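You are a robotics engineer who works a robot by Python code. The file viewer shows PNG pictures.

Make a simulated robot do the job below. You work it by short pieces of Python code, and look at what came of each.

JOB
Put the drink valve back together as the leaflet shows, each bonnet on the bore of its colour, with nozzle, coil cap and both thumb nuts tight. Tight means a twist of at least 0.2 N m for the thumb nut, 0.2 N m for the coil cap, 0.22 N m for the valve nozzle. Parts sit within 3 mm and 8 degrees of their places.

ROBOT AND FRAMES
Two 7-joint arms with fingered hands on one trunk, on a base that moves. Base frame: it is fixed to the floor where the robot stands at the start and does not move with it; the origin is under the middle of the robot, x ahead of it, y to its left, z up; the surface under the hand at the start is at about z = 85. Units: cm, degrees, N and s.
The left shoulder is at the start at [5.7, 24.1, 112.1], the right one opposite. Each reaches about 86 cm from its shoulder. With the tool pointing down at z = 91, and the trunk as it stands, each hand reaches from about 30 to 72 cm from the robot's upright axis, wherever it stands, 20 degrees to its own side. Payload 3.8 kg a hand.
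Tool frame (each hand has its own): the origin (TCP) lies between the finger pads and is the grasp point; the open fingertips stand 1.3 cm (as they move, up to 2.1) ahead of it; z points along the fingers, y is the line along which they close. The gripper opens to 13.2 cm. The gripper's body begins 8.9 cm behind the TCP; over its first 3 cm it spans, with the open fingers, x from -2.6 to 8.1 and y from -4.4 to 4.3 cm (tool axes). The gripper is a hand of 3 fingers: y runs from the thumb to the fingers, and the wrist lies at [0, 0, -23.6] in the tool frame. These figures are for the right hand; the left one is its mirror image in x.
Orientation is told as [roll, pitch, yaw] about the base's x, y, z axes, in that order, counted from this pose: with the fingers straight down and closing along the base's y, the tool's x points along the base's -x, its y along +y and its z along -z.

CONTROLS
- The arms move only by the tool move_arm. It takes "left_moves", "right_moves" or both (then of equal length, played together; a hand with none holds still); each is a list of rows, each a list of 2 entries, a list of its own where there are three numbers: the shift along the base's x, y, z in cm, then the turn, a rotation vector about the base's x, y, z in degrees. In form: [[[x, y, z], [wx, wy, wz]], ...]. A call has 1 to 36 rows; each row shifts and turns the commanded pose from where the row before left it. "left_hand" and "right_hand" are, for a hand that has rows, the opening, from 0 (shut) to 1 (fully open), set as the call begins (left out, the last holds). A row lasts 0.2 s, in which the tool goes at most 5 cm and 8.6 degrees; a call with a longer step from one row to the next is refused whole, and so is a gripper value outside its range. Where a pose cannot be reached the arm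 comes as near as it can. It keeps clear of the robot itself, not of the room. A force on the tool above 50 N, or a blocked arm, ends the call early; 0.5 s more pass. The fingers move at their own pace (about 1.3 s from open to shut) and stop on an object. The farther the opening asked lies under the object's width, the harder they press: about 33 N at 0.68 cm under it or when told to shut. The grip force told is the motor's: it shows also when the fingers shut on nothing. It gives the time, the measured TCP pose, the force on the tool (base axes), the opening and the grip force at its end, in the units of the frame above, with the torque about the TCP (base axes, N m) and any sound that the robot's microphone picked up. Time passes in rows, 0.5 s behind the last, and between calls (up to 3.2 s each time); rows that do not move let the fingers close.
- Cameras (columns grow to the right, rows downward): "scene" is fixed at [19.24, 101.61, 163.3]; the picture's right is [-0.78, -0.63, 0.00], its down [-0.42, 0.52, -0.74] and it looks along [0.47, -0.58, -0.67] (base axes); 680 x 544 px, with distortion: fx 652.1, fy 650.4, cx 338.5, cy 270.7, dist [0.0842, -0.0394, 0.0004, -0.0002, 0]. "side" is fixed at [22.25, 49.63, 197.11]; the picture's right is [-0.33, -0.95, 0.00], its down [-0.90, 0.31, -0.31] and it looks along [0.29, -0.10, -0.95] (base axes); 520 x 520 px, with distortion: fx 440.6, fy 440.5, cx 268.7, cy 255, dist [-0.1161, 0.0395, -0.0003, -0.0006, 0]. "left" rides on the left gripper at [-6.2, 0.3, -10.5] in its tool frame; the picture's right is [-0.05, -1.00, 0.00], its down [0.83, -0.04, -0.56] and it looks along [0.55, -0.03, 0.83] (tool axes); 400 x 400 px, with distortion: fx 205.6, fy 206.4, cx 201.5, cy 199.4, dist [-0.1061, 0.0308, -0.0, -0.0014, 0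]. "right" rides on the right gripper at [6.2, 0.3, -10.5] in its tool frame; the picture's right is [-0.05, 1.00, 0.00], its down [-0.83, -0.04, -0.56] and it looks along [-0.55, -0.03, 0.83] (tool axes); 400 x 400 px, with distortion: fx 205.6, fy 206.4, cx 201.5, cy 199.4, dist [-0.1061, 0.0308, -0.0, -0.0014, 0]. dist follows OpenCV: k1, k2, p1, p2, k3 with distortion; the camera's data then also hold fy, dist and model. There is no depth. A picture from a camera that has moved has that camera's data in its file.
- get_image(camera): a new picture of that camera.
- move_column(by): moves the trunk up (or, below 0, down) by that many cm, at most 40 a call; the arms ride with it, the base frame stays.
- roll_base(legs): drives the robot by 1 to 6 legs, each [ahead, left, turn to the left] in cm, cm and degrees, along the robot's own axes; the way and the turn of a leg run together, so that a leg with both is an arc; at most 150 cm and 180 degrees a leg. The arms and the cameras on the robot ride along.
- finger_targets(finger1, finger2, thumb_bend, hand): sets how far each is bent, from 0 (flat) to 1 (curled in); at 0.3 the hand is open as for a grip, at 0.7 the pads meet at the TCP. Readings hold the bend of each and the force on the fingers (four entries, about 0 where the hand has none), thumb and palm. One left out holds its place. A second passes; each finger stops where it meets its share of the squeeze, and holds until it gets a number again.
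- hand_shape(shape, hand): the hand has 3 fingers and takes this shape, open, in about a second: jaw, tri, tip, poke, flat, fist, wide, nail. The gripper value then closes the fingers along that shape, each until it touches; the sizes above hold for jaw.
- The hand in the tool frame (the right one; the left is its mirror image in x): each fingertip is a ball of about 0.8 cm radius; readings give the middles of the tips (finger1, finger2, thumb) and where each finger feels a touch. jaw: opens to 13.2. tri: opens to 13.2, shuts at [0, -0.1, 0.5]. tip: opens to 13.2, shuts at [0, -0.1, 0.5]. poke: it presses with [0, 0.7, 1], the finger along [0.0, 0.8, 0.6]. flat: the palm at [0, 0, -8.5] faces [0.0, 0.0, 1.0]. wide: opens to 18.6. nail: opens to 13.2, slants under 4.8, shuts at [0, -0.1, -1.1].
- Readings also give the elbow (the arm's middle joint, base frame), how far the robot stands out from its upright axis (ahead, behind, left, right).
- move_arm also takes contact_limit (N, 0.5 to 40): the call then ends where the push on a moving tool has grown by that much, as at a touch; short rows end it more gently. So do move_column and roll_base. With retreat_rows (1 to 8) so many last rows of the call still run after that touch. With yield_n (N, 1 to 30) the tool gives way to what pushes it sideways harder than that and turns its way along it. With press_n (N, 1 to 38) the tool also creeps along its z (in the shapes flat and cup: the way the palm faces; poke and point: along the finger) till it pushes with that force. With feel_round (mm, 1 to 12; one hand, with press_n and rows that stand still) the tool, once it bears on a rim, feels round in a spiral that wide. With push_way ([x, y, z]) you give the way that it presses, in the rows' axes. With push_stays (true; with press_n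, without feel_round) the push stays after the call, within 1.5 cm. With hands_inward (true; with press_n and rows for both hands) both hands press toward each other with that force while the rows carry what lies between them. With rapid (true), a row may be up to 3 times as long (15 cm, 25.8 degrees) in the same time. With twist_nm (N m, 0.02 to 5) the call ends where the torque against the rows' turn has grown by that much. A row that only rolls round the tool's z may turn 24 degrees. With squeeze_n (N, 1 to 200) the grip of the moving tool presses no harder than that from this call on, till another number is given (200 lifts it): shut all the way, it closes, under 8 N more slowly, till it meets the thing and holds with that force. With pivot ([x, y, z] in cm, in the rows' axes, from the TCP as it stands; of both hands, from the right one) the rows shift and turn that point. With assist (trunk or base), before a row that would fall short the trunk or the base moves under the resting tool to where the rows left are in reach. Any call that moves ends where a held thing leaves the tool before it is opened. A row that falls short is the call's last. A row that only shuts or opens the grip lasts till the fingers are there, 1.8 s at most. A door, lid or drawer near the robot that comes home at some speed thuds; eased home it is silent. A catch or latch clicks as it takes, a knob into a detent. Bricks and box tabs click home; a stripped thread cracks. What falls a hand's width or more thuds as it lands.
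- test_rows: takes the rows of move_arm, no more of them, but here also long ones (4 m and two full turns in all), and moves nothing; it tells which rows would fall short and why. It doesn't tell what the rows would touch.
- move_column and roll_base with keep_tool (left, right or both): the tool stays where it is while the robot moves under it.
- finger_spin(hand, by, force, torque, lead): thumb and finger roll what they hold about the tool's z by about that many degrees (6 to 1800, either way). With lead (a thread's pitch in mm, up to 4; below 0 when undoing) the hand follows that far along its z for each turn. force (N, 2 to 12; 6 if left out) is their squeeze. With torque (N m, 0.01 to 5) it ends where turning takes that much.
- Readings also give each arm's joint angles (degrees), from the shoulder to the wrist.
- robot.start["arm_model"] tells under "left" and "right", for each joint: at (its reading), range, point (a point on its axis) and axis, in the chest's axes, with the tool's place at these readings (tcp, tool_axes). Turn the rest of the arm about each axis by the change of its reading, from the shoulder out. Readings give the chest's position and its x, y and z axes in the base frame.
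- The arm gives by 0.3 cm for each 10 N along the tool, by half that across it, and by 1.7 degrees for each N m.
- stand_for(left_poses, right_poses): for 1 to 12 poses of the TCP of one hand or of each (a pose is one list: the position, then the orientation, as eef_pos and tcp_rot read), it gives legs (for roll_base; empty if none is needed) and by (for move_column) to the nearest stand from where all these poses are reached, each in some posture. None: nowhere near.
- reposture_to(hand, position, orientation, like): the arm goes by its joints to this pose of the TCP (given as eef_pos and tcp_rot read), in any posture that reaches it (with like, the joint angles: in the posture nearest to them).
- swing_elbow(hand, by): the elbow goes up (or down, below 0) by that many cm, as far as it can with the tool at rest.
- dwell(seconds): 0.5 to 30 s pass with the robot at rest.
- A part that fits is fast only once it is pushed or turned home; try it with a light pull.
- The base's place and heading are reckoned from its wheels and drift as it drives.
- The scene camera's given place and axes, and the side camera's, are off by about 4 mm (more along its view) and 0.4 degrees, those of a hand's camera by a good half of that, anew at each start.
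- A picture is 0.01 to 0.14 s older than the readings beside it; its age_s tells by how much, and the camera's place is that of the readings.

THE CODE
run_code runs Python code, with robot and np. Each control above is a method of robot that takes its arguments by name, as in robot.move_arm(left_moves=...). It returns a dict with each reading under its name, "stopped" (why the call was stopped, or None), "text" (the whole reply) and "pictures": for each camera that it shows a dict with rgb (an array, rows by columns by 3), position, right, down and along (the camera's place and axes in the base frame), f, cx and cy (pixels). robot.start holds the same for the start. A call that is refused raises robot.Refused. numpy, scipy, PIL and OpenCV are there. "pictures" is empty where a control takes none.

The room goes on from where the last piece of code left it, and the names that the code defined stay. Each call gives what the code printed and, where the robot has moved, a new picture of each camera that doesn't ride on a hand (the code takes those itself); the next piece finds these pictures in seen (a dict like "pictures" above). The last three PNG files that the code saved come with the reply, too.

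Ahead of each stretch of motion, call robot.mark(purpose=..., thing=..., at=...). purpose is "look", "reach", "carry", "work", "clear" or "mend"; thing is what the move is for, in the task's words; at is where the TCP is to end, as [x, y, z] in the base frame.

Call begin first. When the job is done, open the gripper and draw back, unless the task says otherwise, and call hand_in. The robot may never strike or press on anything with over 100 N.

Request:
begin()

```text
The code runs in /workdir/runs/start0.
time_s: 0.0
left_eef_pos: [35.01, 39.37, 110.9]
left_tcp_rot: [0.0, 0.1, -0.1]
left_contact_force: [-0.1, 0.0, -0.3]
left_torque: [-0.03, -0.01, 0.01]
left_width: 13.18
left_grasp_force: 0.1
left_shape: jaw
left_bend: [0.3, 0.3, 0.3]
left_finger forces: [0.0, 0.0, 0.0, 0.1, 0.0, 0.1]
left_fingertips: [[-1.17, 7.41, 0.47], [1.17, 7.35, 0.51], [-0.01, -7.47, 0.41]]
left_joint angles: [42.2, 115.1, 3.7, 111.3, -57.9, 103.4, -56.5]
left_elbow: [9.97, 52.85, 126.3]
right_eef_pos: [37.03, 2.61, 118.85]
right_tcp_rot: [0.0, 0.0, 0.0]
right_contact_force: [0.5, 0.3, 0.5]
right_torque: [0.01, 0.0, 0.0]
right_width: 13.19
right_grasp_force: 0.1
right_shape: jaw
right_bend: [0.3, 0.3, 0.3]
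right_finger forces: [0.1, 0.0, 0.1, 0.0, 0.1, 0.0]
right_fingertips: [[1.16, 7.36, 0.47], [-1.14, 7.43, 0.52], [-0.01, -7.49, 0.36]]
right_joint angles: [139.3, 39.4, -66.3, 88.5, 122.8, -106.1, -2.1]
right_elbow: [33.61, -25.5, 132.81]
trunk travel left (down, up): [-42.5, 5.7]
robot x, y, heading: [-0.14, -0.02, 0.1]
stands out: [43.7, 28.0, 60.7, 31.7]
chest position: [2.34, -0.0, 112.8]
chest axes: [[0.9395, 0.0, -0.3425], [0.0, 1.0, 0.0], [0.3425, 0.0, 0.9395]]
at 0 s; pictures: scene, side
```

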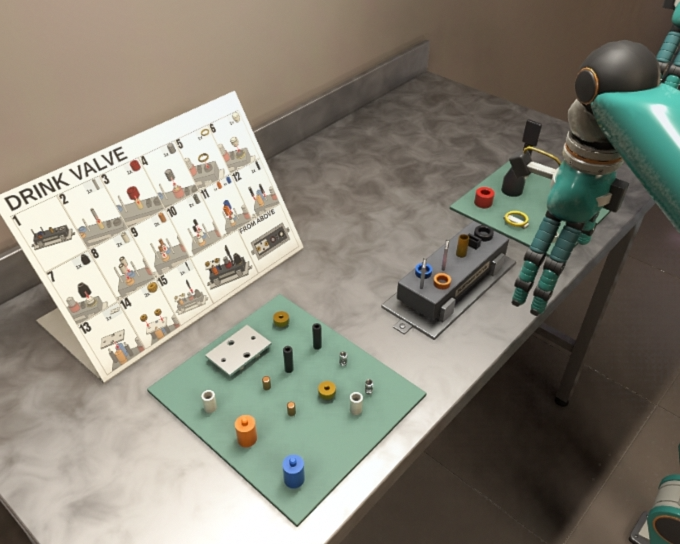

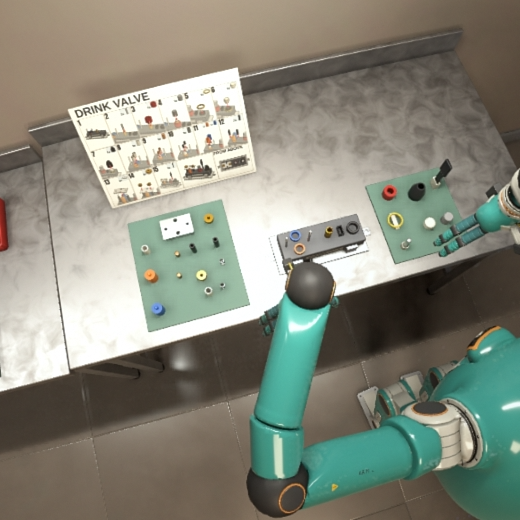

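```python
import cv2, numpy as np
from PIL import Image
print(robot.start.keys())
for k,v in robot.start['pictures'].items():
    print(k,{a:(b if a!='rgb' else b.shape) for a,b in v.items()})
print(robot.start['arm_model'])
def save(name,im,box=None,s=1,interp=cv2.INTER_CUBIC):
    if box is not None:
        x0,y0,x1,y1=box; im=im[y0:y1,x0:x1]
    im=cv2.resize(im,None,fx=s,fy=s,interpolation=interp)
    Image.fromarray(im).save(name)
P=robot.start['pictures']
save('a.png',P['scene']['rgb'],(0,80,320,390),4)
save('b.png',P['scene']['rgb'],(130,280,440,540),4)
save('c.png',P['scene']['rgb'],(370,110,640,350),4)
```

```text
dict_keys(['stopped', 'text', 'time_s', 'left_eef_pos', 'left_tcp_rot', 'left_contact_force', 'left_torque', 'left_width', 'left_grasp_force', 'left_shape', 'left_bend', 'left_finger forces', 'left_fingertips', 'left_joint angles', 'left_elbow', 'right_eef_pos', 'right_tcp_rot', 'right_contact_force', 'right_torque', 'right_width', 'right_grasp_force', 'right_shape', 'right_bend', 'right_finger forces', 'right_fingertips', 'right_joint angles', 'right_elbow', 'trunk travel left (down, up)', 'robot x, y, heading', 'stands out', 'chest position', 'chest axes', 'pictures', 'arm_model'])
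scene {'position': array([ 19.24, 101.61, 163.3 ]), 'right': array([-0.7781, -0.6281,  0.    ]), 'down': array([-0.4214,  0.5221, -0.7415]), 'along': array([ 0.4658, -0.577 , -0.6709]), 'f': 652.1, 'cx': 338.5, 'cy': 270.7, 'fy': 650.4, 'dist': array([ 0.0842, -0.0394,  0.0004, -0.0002,  0.    ]), 'model': 'radial', 'age_s': 0.128, 'rgb': (544, 680, 3)}
right {'position': array([ 30.8 ,   3.06, 129.27]), 'right': array([ 5.160e-02,  9.986e-01, -1.000e-04]), 'down': array([ 0.8308, -0.0429,  0.5549]), 'along': array([ 0.5542, -0.0287, -0.8319]), 'f': 205.6, 'cx': 201.5, 'cy': 199.4, 'fy': 206.4, 'dist': array([-0.1061,  0.0308, -0.    , -0.0014,  0.    ]), 'model': 'radial', 'age_s': 0.132, 'rgb': (400, 400, 3)}
left {'position': array([ 41.13,  39.64, 121.49]), 'right': array([ 5.160e-02, -9.987e-01, -9.000e-04]), 'down': array([-0.831 , -0.0434,  0.5545]), 'along': array([-0.5539, -0.0279, -0.8322]), 'f': 205.6, 'cx': 201.5, 'cy': 199.4, 'fy': 206.4, 'dist': array([-0.1061,  0.0308, -0.    , -0.0014,  0.    ]), 'model': 'radial', 'age_s': 0.112, 'rgb': (400, 400, 3)}
side {'position': array([ 22.25,  49.63, 197.11]), 'right': array([-0.3258, -0.9454,  0.    ]), 'down': array([-0.9   ,  0.3102, -0.3063]), 'along': array([ 0.2896, -0.0998, -0.9519]), 'f': 440.6, 'cx': 268.7, 'cy': 255.0, 'fy': 440.5, 'dist': array([-0.1161,  0.0395, -0.0003, -0.0006,  0.    ]), 'model': 'radial', 'age_s': 0.11, 'rgb': (520, 520, 3)}
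{'left': {'at': [42.2, 115.08, 3.65, 111.25, -57.92, 103.36, -56.49], 'range': [[-66.0, 170.0], [-23.0, 147.0], [-147.0, 147.0], [2.0, 144.0], [-164.0, 164.0], [-115.0, 115.0], [-172.0, 172.0]], 'point': [[2.0, 17.39, 0.0], [3.37, 24.13, 0.51], [2.48, 33.0, 4.28], [2.46, 53.02, 15.09], [9.45, 50.19, 21.61], [23.27, 39.32, 31.63], [25.16, 39.32, 26.46]], 'axis': [[0.0, -0.9553, -0.2955], [0.7408, -0.1985, 0.6417], [0.0922, -0.9162, -0.3899], [0.7112, 0.3347, -0.6182], [-0.6829, 0.5374, -0.4948], [0.5189, 0.8336, 0.1892], [-0.3425, -0.0001, 0.9395]], 'slides': [False, False, False, False, False, False, False], 'tcp': [31.37, 39.32, 9.42], 'tool_axes': [[-0.9395, 0.0002, -0.3425], [0.0002, 1.0, 0.0002], [0.3425, 0.0001, -0.9395]]}, 'right': {'at': [139.28, 39.44, -66.31, 88.46, 122.81, -106.06, -2.08], 'range': [[-66.0, 170.0], [-23.0, 147.0], [-147.0, 147.0], [2.0, 144.0], [-164.0, 164.0], [-115.0, 115.0], [-172.0, 172.0]], 'point': [[2.0, -17.39, 0.0], [3.33, -23.23, 3.43], [9.17, -24.73, 10.99], [22.56, -25.36, 29.38], [23.77, -16.75, 34.26], [22.51, 2.68, 39.77], [24.4, 2.69, 34.6]], 'axis': [[0.0, -0.9553, 0.2955], [0.7579, -0.1928, -0.6232], [0.6038, -0.1545, 0.782], [-0.7933, -0.2127, 0.5704], [-0.0619, 0.9603, 0.272], [0.9389, -0.0364, 0.3423], [0.3425, 0.0001, -0.9395]], 'slides': [False, False, False, False, False, False, False], 'tcp': [30.61, 2.69, 17.56], 'tool_axes': [[-0.9395, 0.0002, -0.3425], [0.0001, 1.0, 0.0002], [0.3425, 0.0001, -0.9395]]}}
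at 0 s; pictures: a.png, b.png, c.png
```

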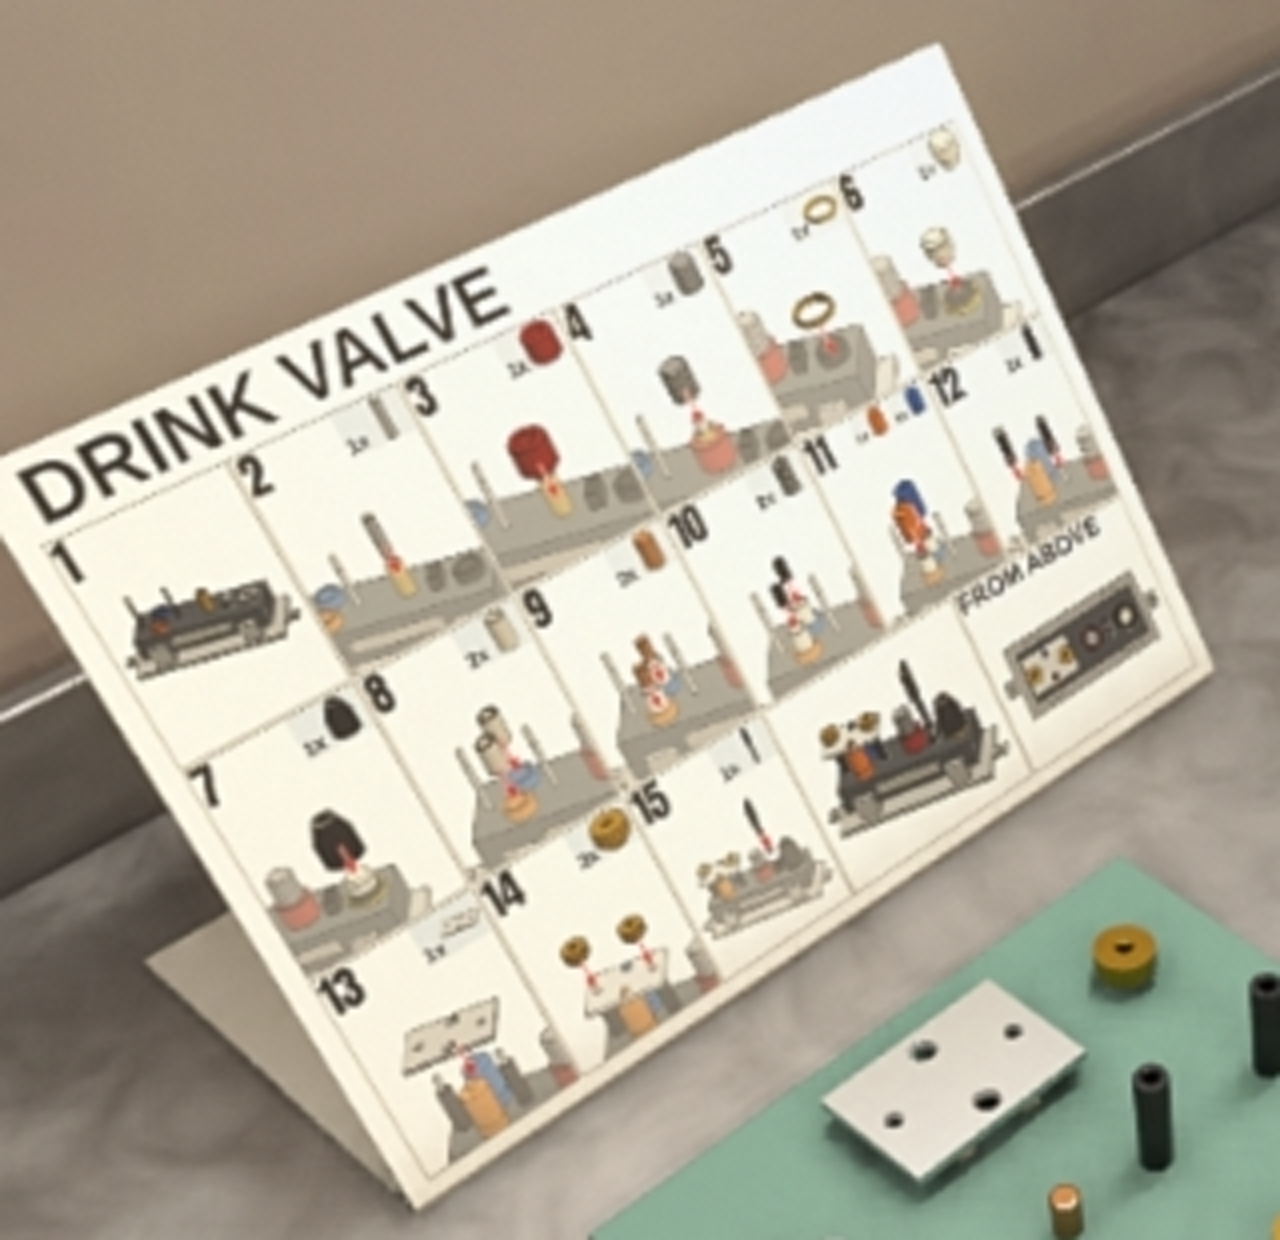

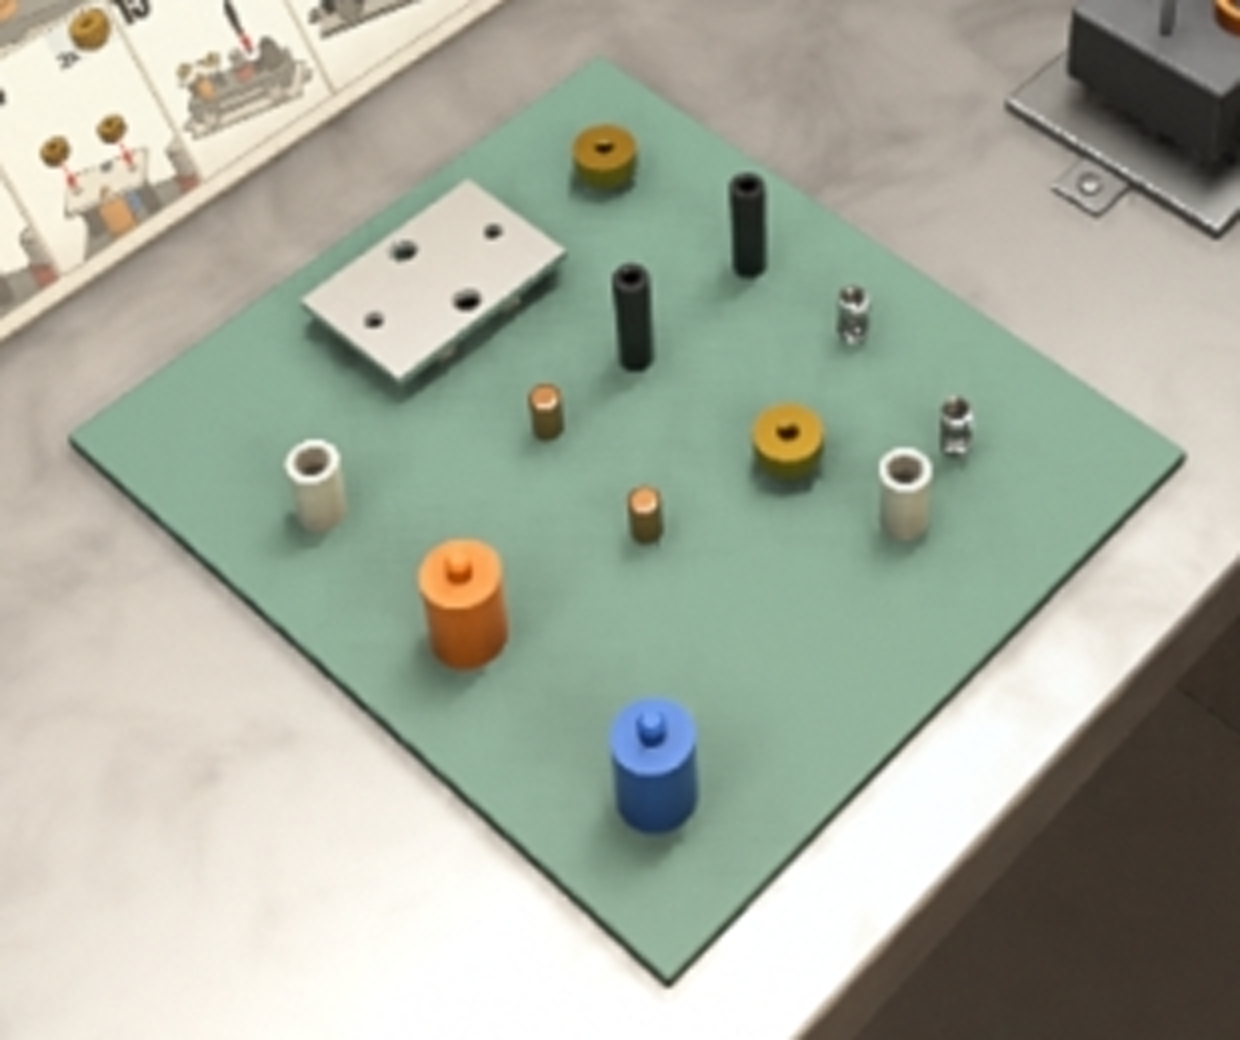

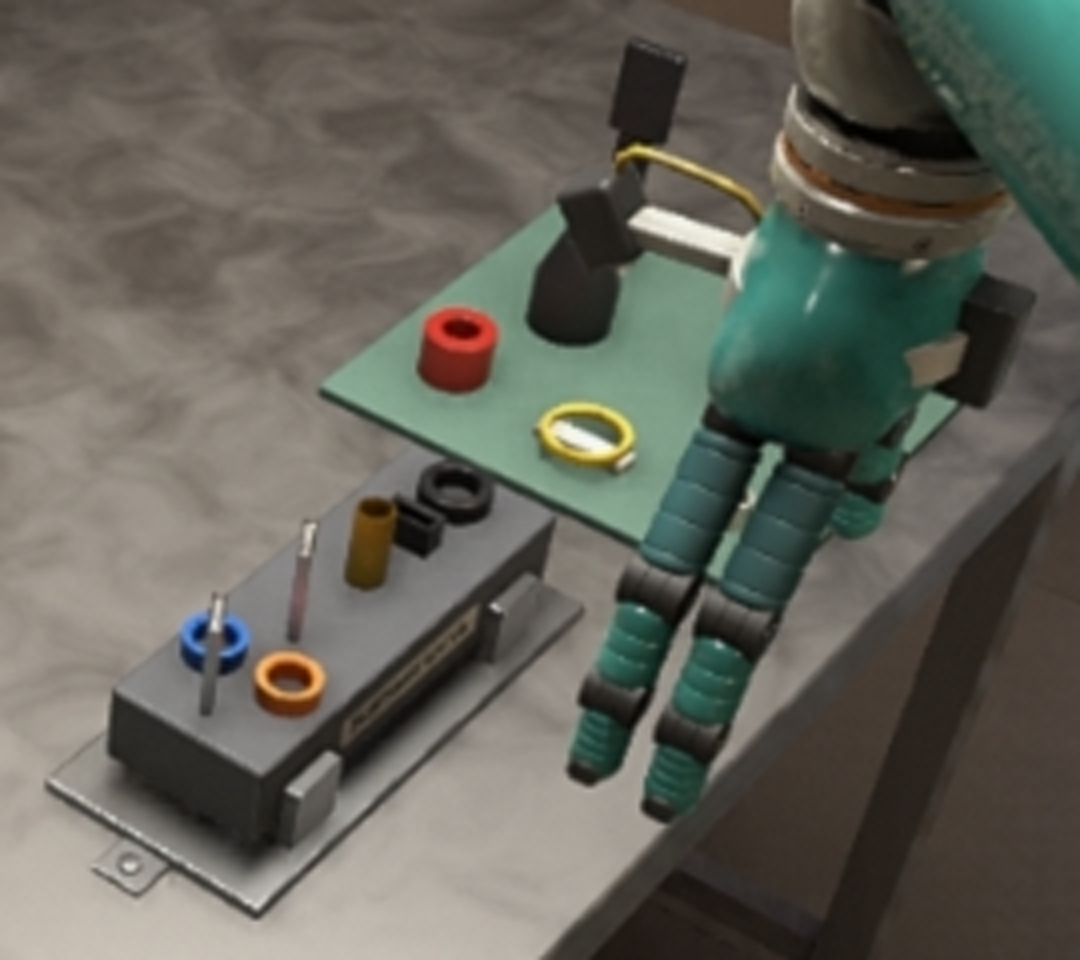

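```python
save('a.png',P['side']['rgb'],(255,140,485,290),5)
save('b.png',np.hstack([P['left']['rgb'],P['right']['rgb']]),None,2)
save('c.png',P['side']['rgb'],(60,55,280,340),4)
```

```text
at 0 s; pictures: a.png, b.png, c.png
```

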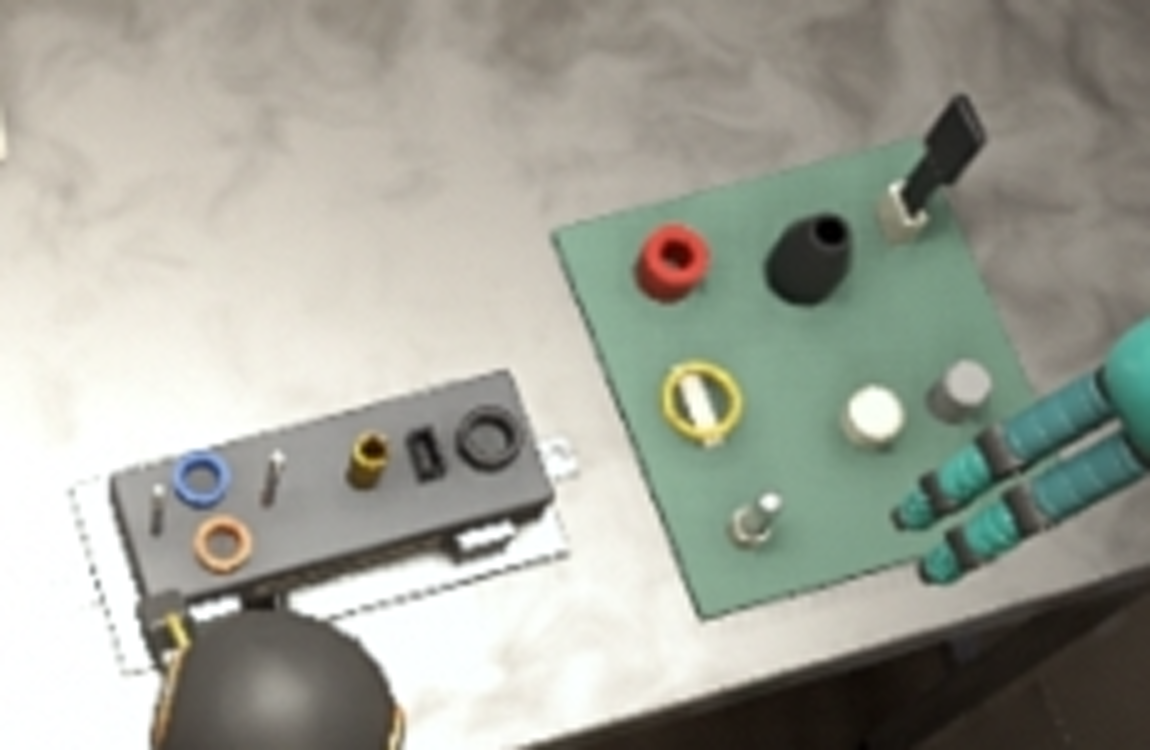

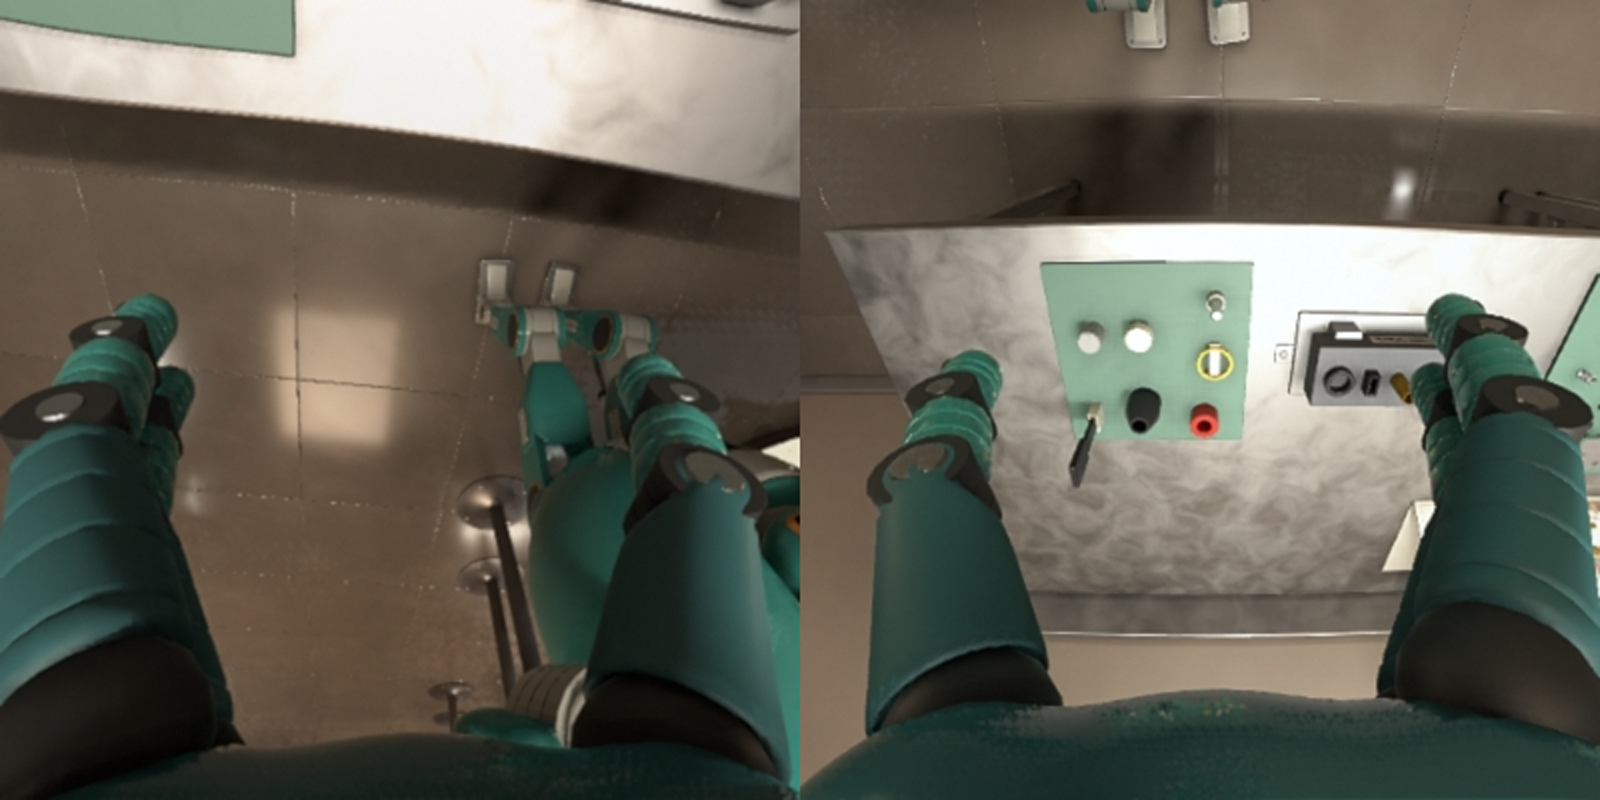

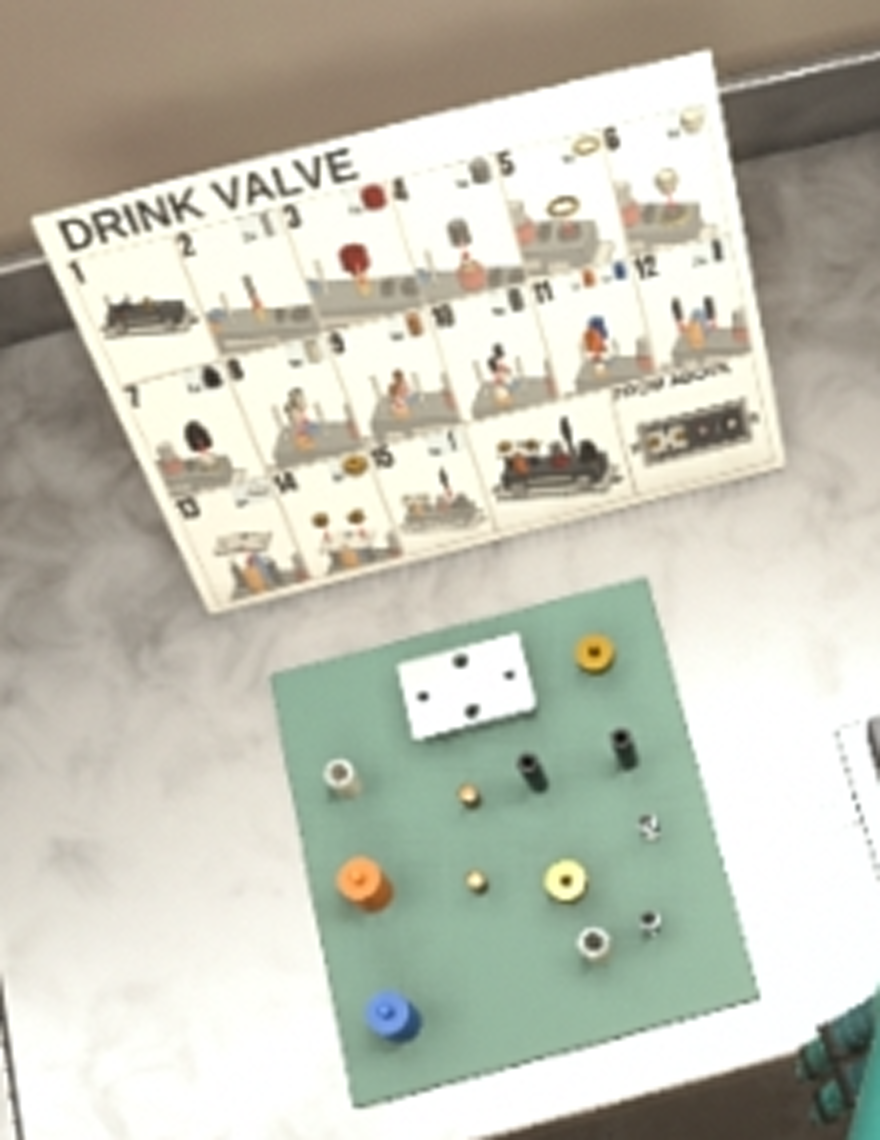

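```python
from scipy.spatial.transform import Rotation as Rot
def grab(cam,n=1):
    ims=[];p=None
    for i in range(n):
        r=robot.get_image(camera=cam)
        p=r['pictures'][cam]; ims.append(p['rgb'].astype(np.float32))
    p=dict(p); p['f32']=np.mean(ims,0); p['rgb']=np.clip(p['f32']+.5,0,255).astype(np.uint8)
    p['std']=np.std(ims,0).mean()
    p['r']={k:v for k,v in r.items() if k not in('pictures','text')}
    return p
S0={c:grab(c,8) for c in ['scene','side','right','left']}
for c in S0: print(c,S0[c]['std'],S0[c]['r']['time_s'],S0[c]['position'])
src=np.float32([[-12,194],[235,91],[303.5,247],[104,382]])
dst=np.float32([[0,0],[1800,0],[1800,1250],[0,1250]])
H=cv2.getPerspectiveTransform(src,dst)
L=cv2.warpPerspective(S0['scene']['rgb'],H,(1800,1250),flags=cv2.INTER_LANCZOS4)
save('a.png',L)
```

```text
Traceback (most recent call last):
  File "code3", line 13, in <module>
    for c in S0: print(c,S0[c]['std'],S0[c]['r']['time_s'],S0[c]['position'])
                                      ~~~~~~~~~~^^^^^^^^^^
KeyError: 'time_s'
at 0 s; pictures: none, as the robot has not moved
```

```python
for c in S0: print(c,S0[c]['std'],S0[c]['r'],S0[c]['position'])
src=np.float32([[-12,194],[235,91],[303.5,247],[104,382]])
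dst=np.float32([[0,0],[1800,0],[1800,1250],[0,1250]])
H=cv2.getPerspectiveTransform(src,dst)
L=cv2.warpPerspective(S0['scene']['rgb'],H,(1800,1250),flags=cv2.INTER_LANCZOS4)
save('a.png',L)
```

```text
scene 0.68758833 {'stopped': None, 'taken': ''} [ 19.24 101.61 163.3 ]
side 0.678822 {'stopped': None, 'taken': ''} [ 22.25  49.63 197.11]
right 2.1430883 {'stopped': None, 'taken': ''} [ 30.8    3.06 129.27]
left 3.6406853 {'stopped': None, 'taken': ''} [ 41.13  39.64 121.49]
at 0 s; pictures: a.png
```

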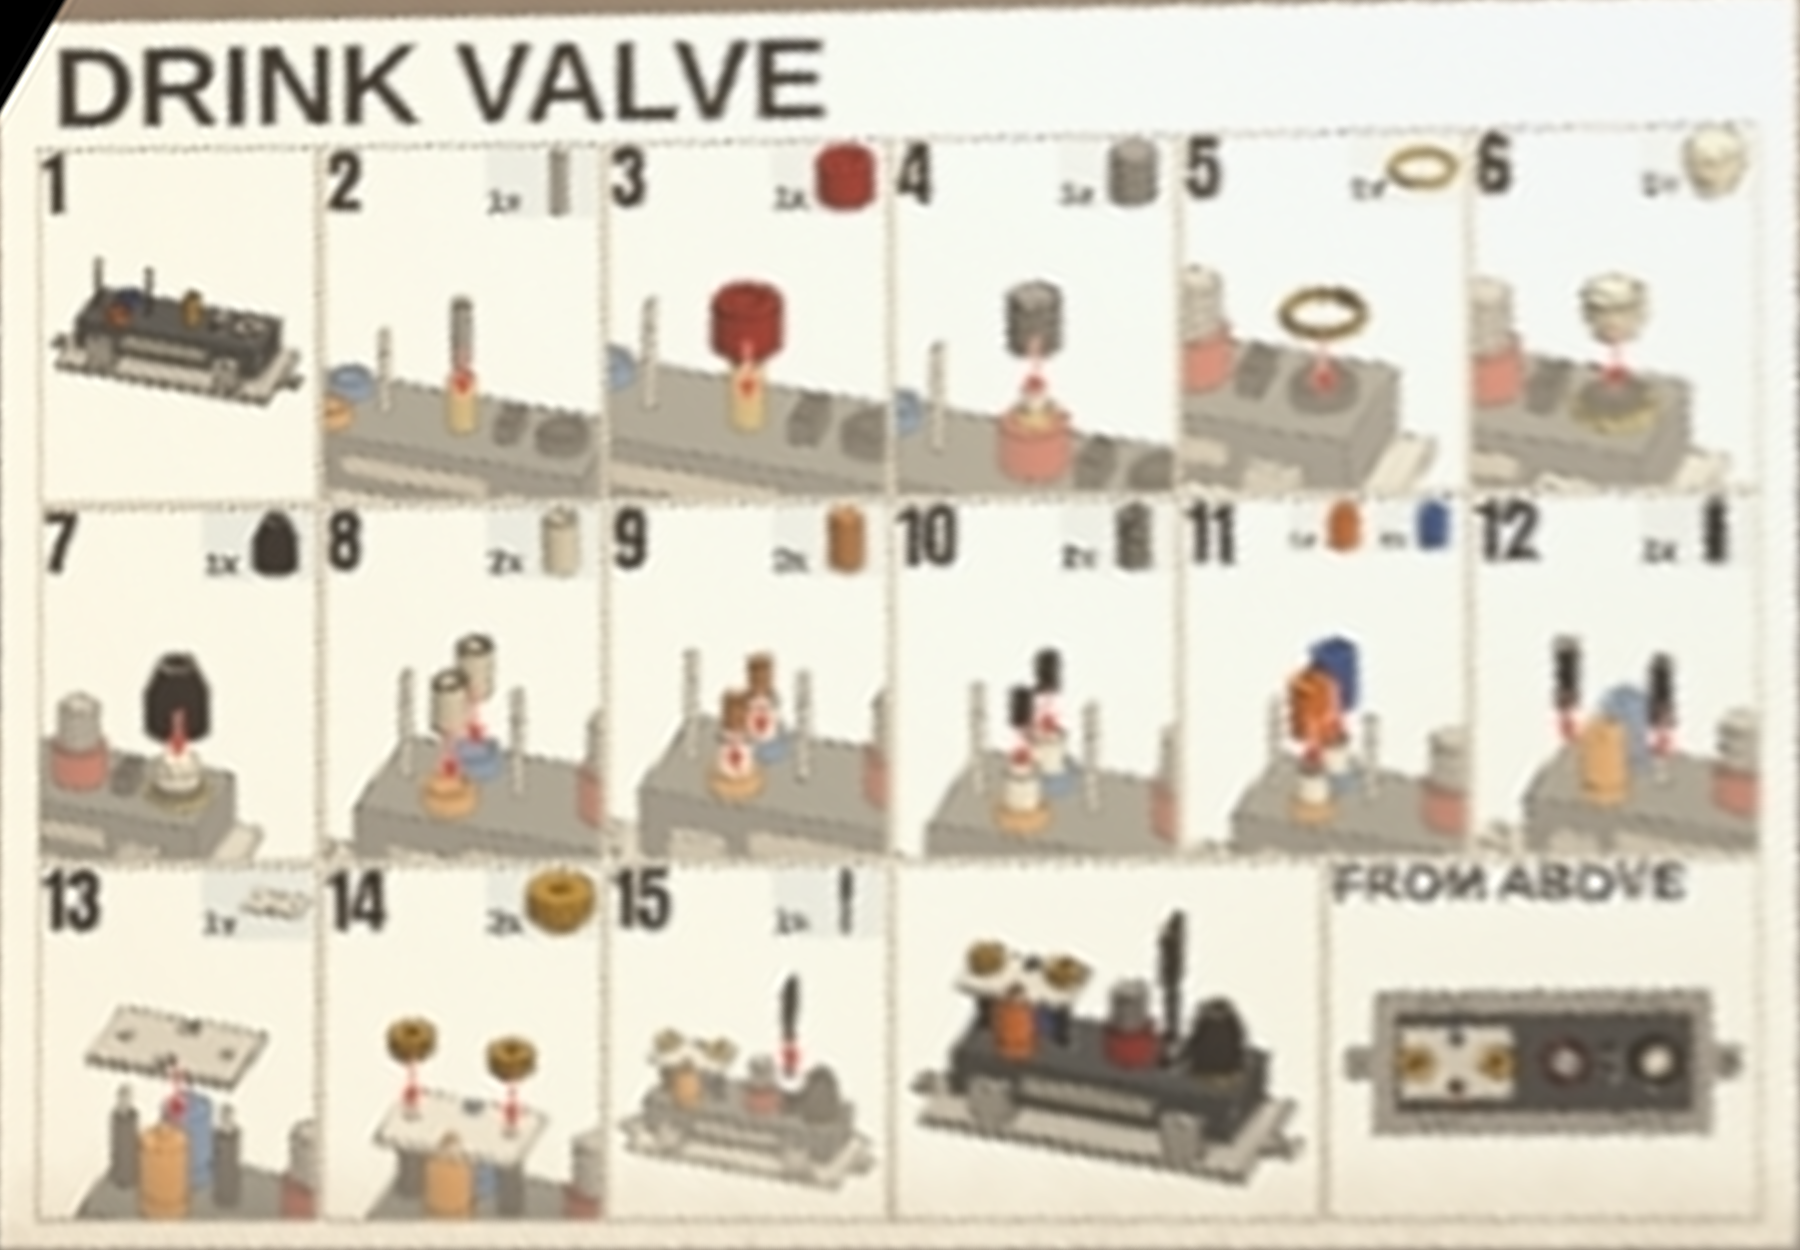

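```python
from PIL import ImageDraw
def KD(p):
    return np.array([[p['f'],0,p['cx']],[0,p['fy'],p['cy']],[0,0,1.]]),np.array(p['dist'],float)
def RC(p):
    R=np.array([p['right'],p['down'],p['along']],float)
    u,s,vt=np.linalg.svd(R); return u@vt,np.array(p['position'],float)
def proj(p,X):
    X=np.atleast_2d(np.array(X,float)); R,C=RC(p); K,D=KD(p)
    q=(X-C)@R.T; x=q[:,0]/q[:,2]; y=q[:,1]/q[:,2]; r2=x*x+y*y
    k=1+D[0]*r2+D[1]*r2*r2
    xd=x*k+2*D[2]*x*y+D[3]*(r2+2*x*x); yd=y*k+D[2]*(r2+2*y*y)+2*D[3]*x*y
    return np.stack([K[0,0]*xd+K[0,2],K[1,1]*yd+K[1,2]],1)
def ray(p,uv):
    K,D=KD(p); R,C=RC(p)
    n=cv2.undistortPointsIter(np.array(uv,float).reshape(-1,1,2),K,D,None,None,(3,50,1e-10)).reshape(-1,2)
    d=np.c_[n,np.ones(len(n))]@R
    return C,d/np.linalg.norm(d,axis=1,keepdims=True)
def onz(p,uv,z):
    C,d=ray(p,uv); t=(z-C[2])/d[:,2]; return (C+d*t[:,None]).squeeze()
def tri(obs):
    A=np.zeros((3,3));b=np.zeros(3)
    for p,uv in obs:
        C,d=ray(p,uv); d=d[0]; M=np.eye(3)-np.outer(d,d); A+=M; b+=M@C
    X=np.linalg.solve(A,b)
    return X,[np.round(proj(p,X)[0]-uv,2) for p,uv in obs]
def zoom(name,p,box,s,pts=None,lines=None,gamma=1.0,tick=10,ret=False):
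    x0,y0,x1,y1=[int(v) for v in box]
    im=p['f32'] if 'f32' in p else p['rgb'].astype(np.float32)
    M=np.float32([[s,0,-s*x0],[0,s,-s*y0]])
    z=cv2.warpAffine(im,M,(int((x1-x0)*s),int((y1-y0)*s)),flags=cv2.INTER_CUBIC)
    z=(np.clip(z/255,0,1)**gamma*255).astype(np.uint8)
    I=Image.fromarray(z); d=ImageDraw.Draw(I)
    if tick:
      for x in range((x0//tick+1)*tick,x1,tick):
        d.line([((x-x0)*s,0),((x-x0)*s,7)],fill=(255,0,255)); d.text(((x-x0)*s+2,6),str(x),fill=(255,0,255))
      for y in range((y0//tick+1)*tick,y1,tick):
        d.line([(0,(y-y0)*s),(7,(y-y0)*s)],fill=(255,0,255)); d.text((8,(y-y0)*s-4),str(y),fill=(255,0,255))
    if pts is not None:
        for u,v in pts:
            a,b=(u-x0)*s,(v-y0)*s; d.line([(a-5,b),(a+5,b)],fill=(255,0,255)); d.line([(a,b-5),(a,b+5)],fill=(255,0,255))
    if lines is not None:
        for l in lines: d.line([((u-x0)*s,(v-y0)*s) for u,v in l],fill=(0,255,255))
    if ret: return np.array(I)
    I.save(name)
np.set_printoptions(precision=3,suppress=True,linewidth=160)
zoom('a.png',S0['right'],(110,120,330,250),7,gamma=.8)
zoom('b.png',S0['side'],(265,150,475,280),7,gamma=.9)
zoom('c.png',S0['scene'],(375,150,555,340),7,gamma=.7)
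```

```text
at 0 s; pictures: a.png, b.png, c.png
```

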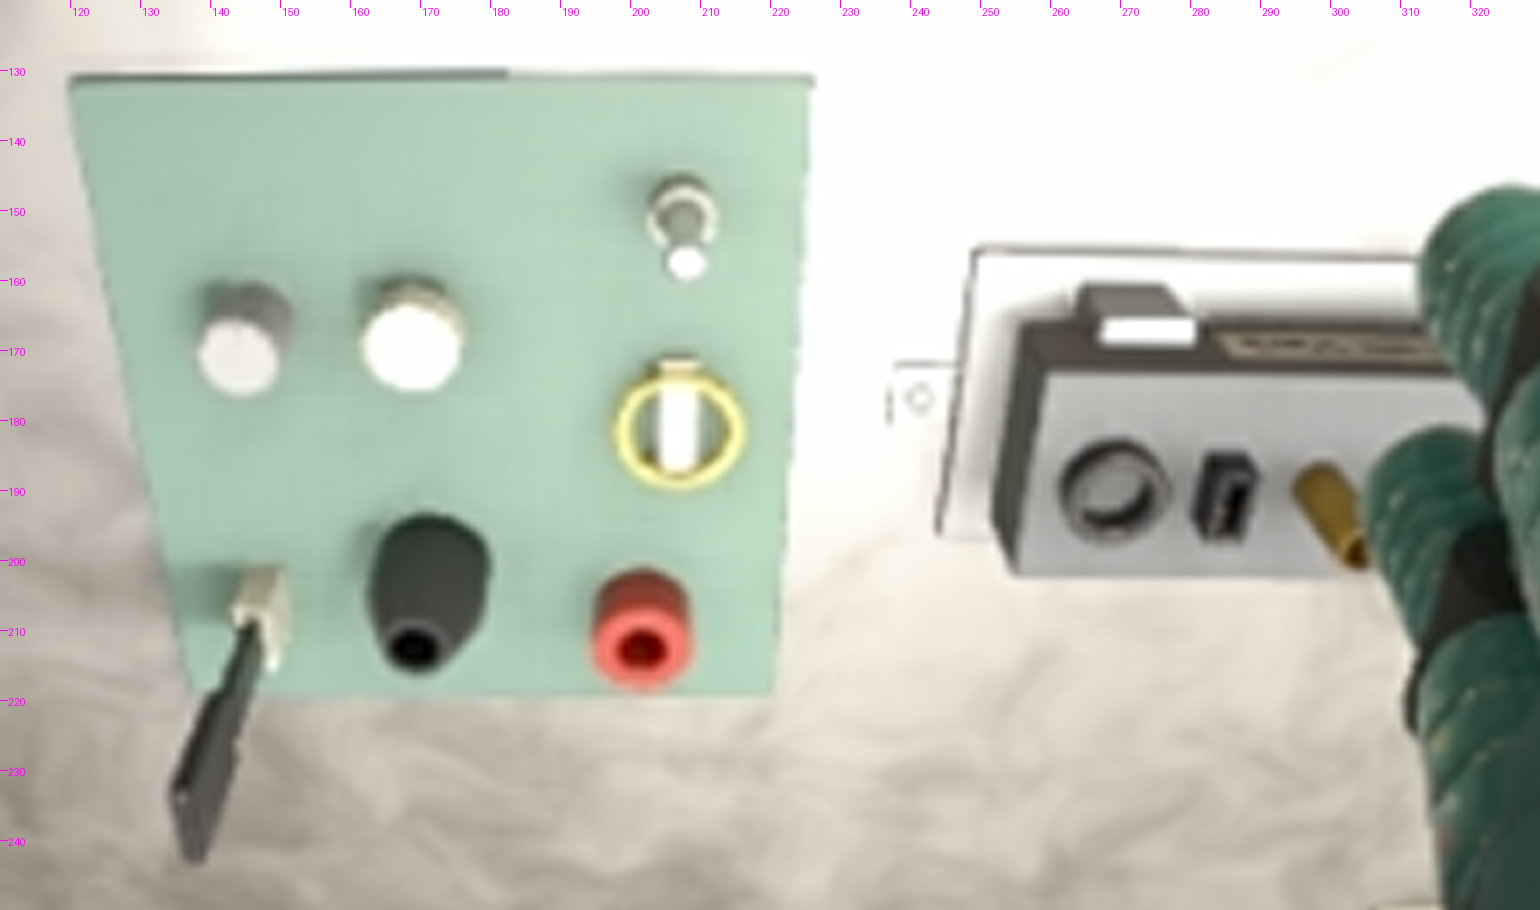

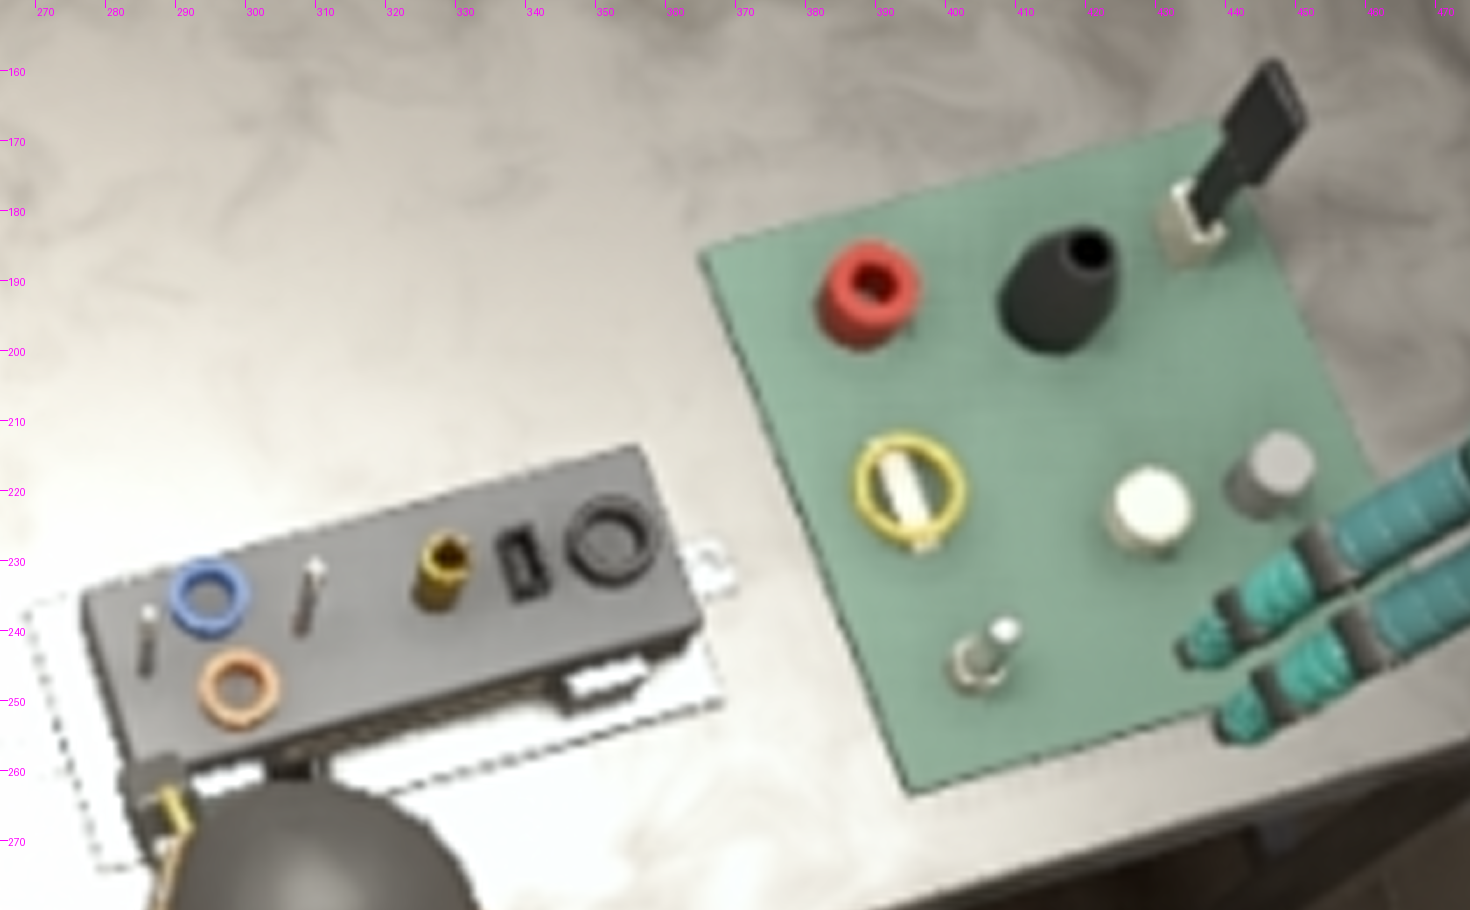

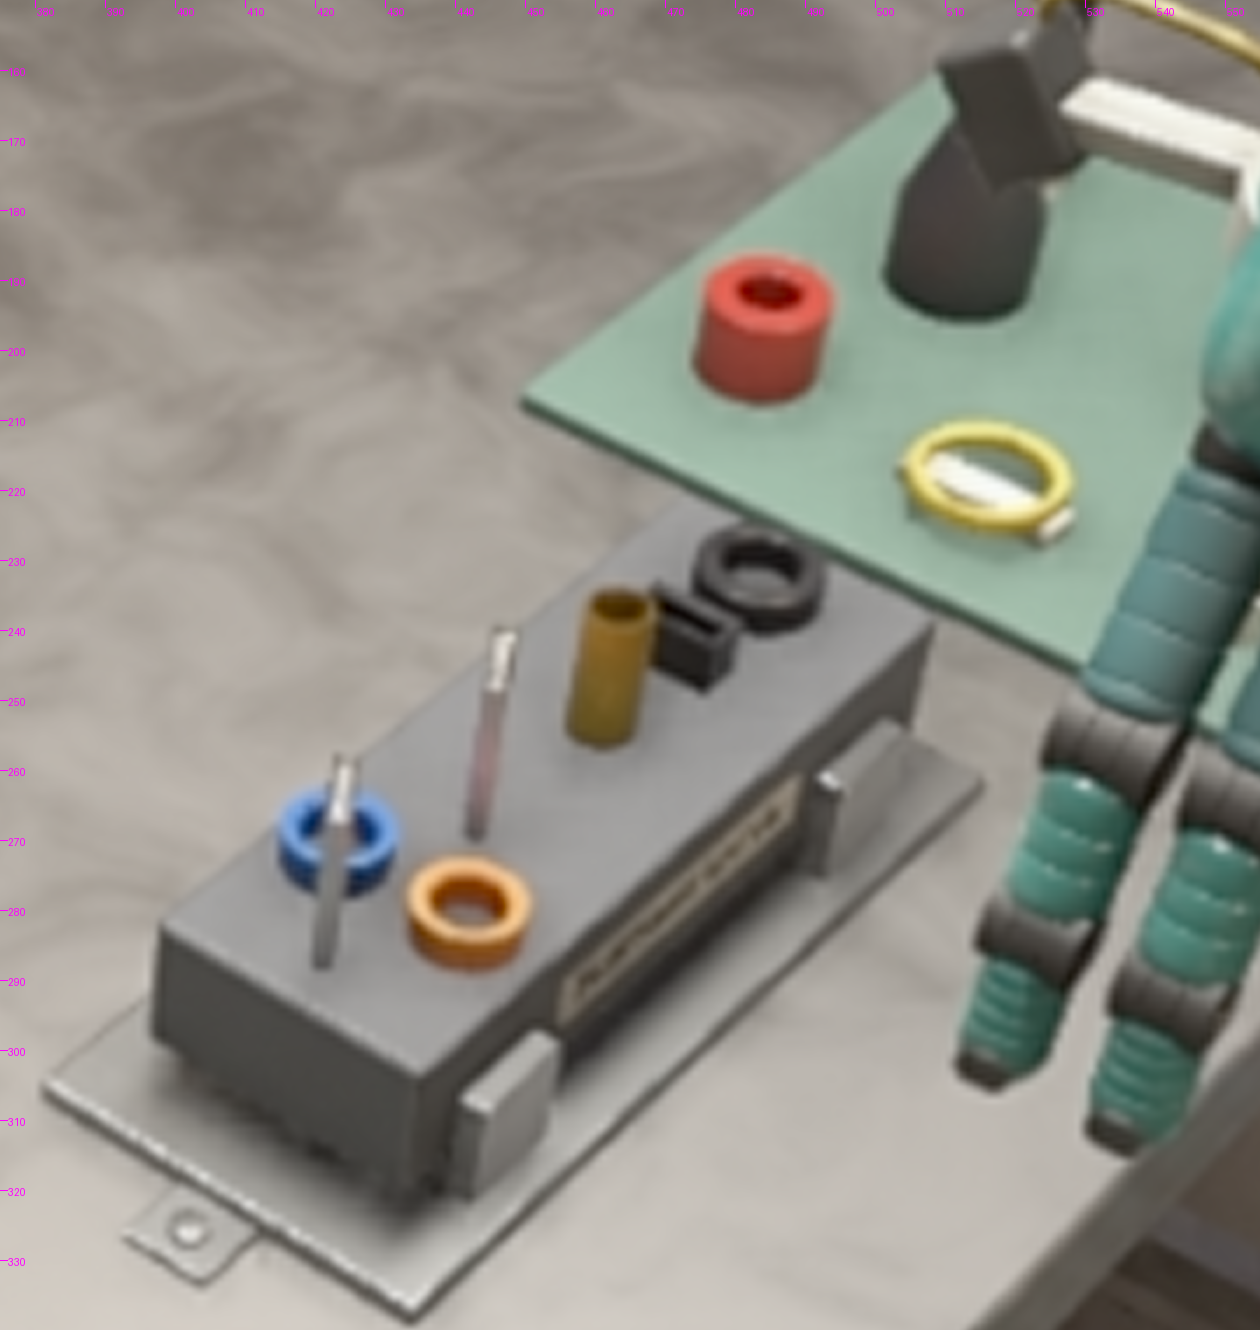

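```python
zoom('a.png',S0['scene'],(140,285,435,535),5,gamma=.9)
zoom('b.png',S0['side'],(120,190,260,340),8,gamma=1.1)
zoom('c.png',S0['left'],(0,0,400,120),4,gamma=1)
```

```text
at 0 s; pictures: a.png, b.png, c.png
```

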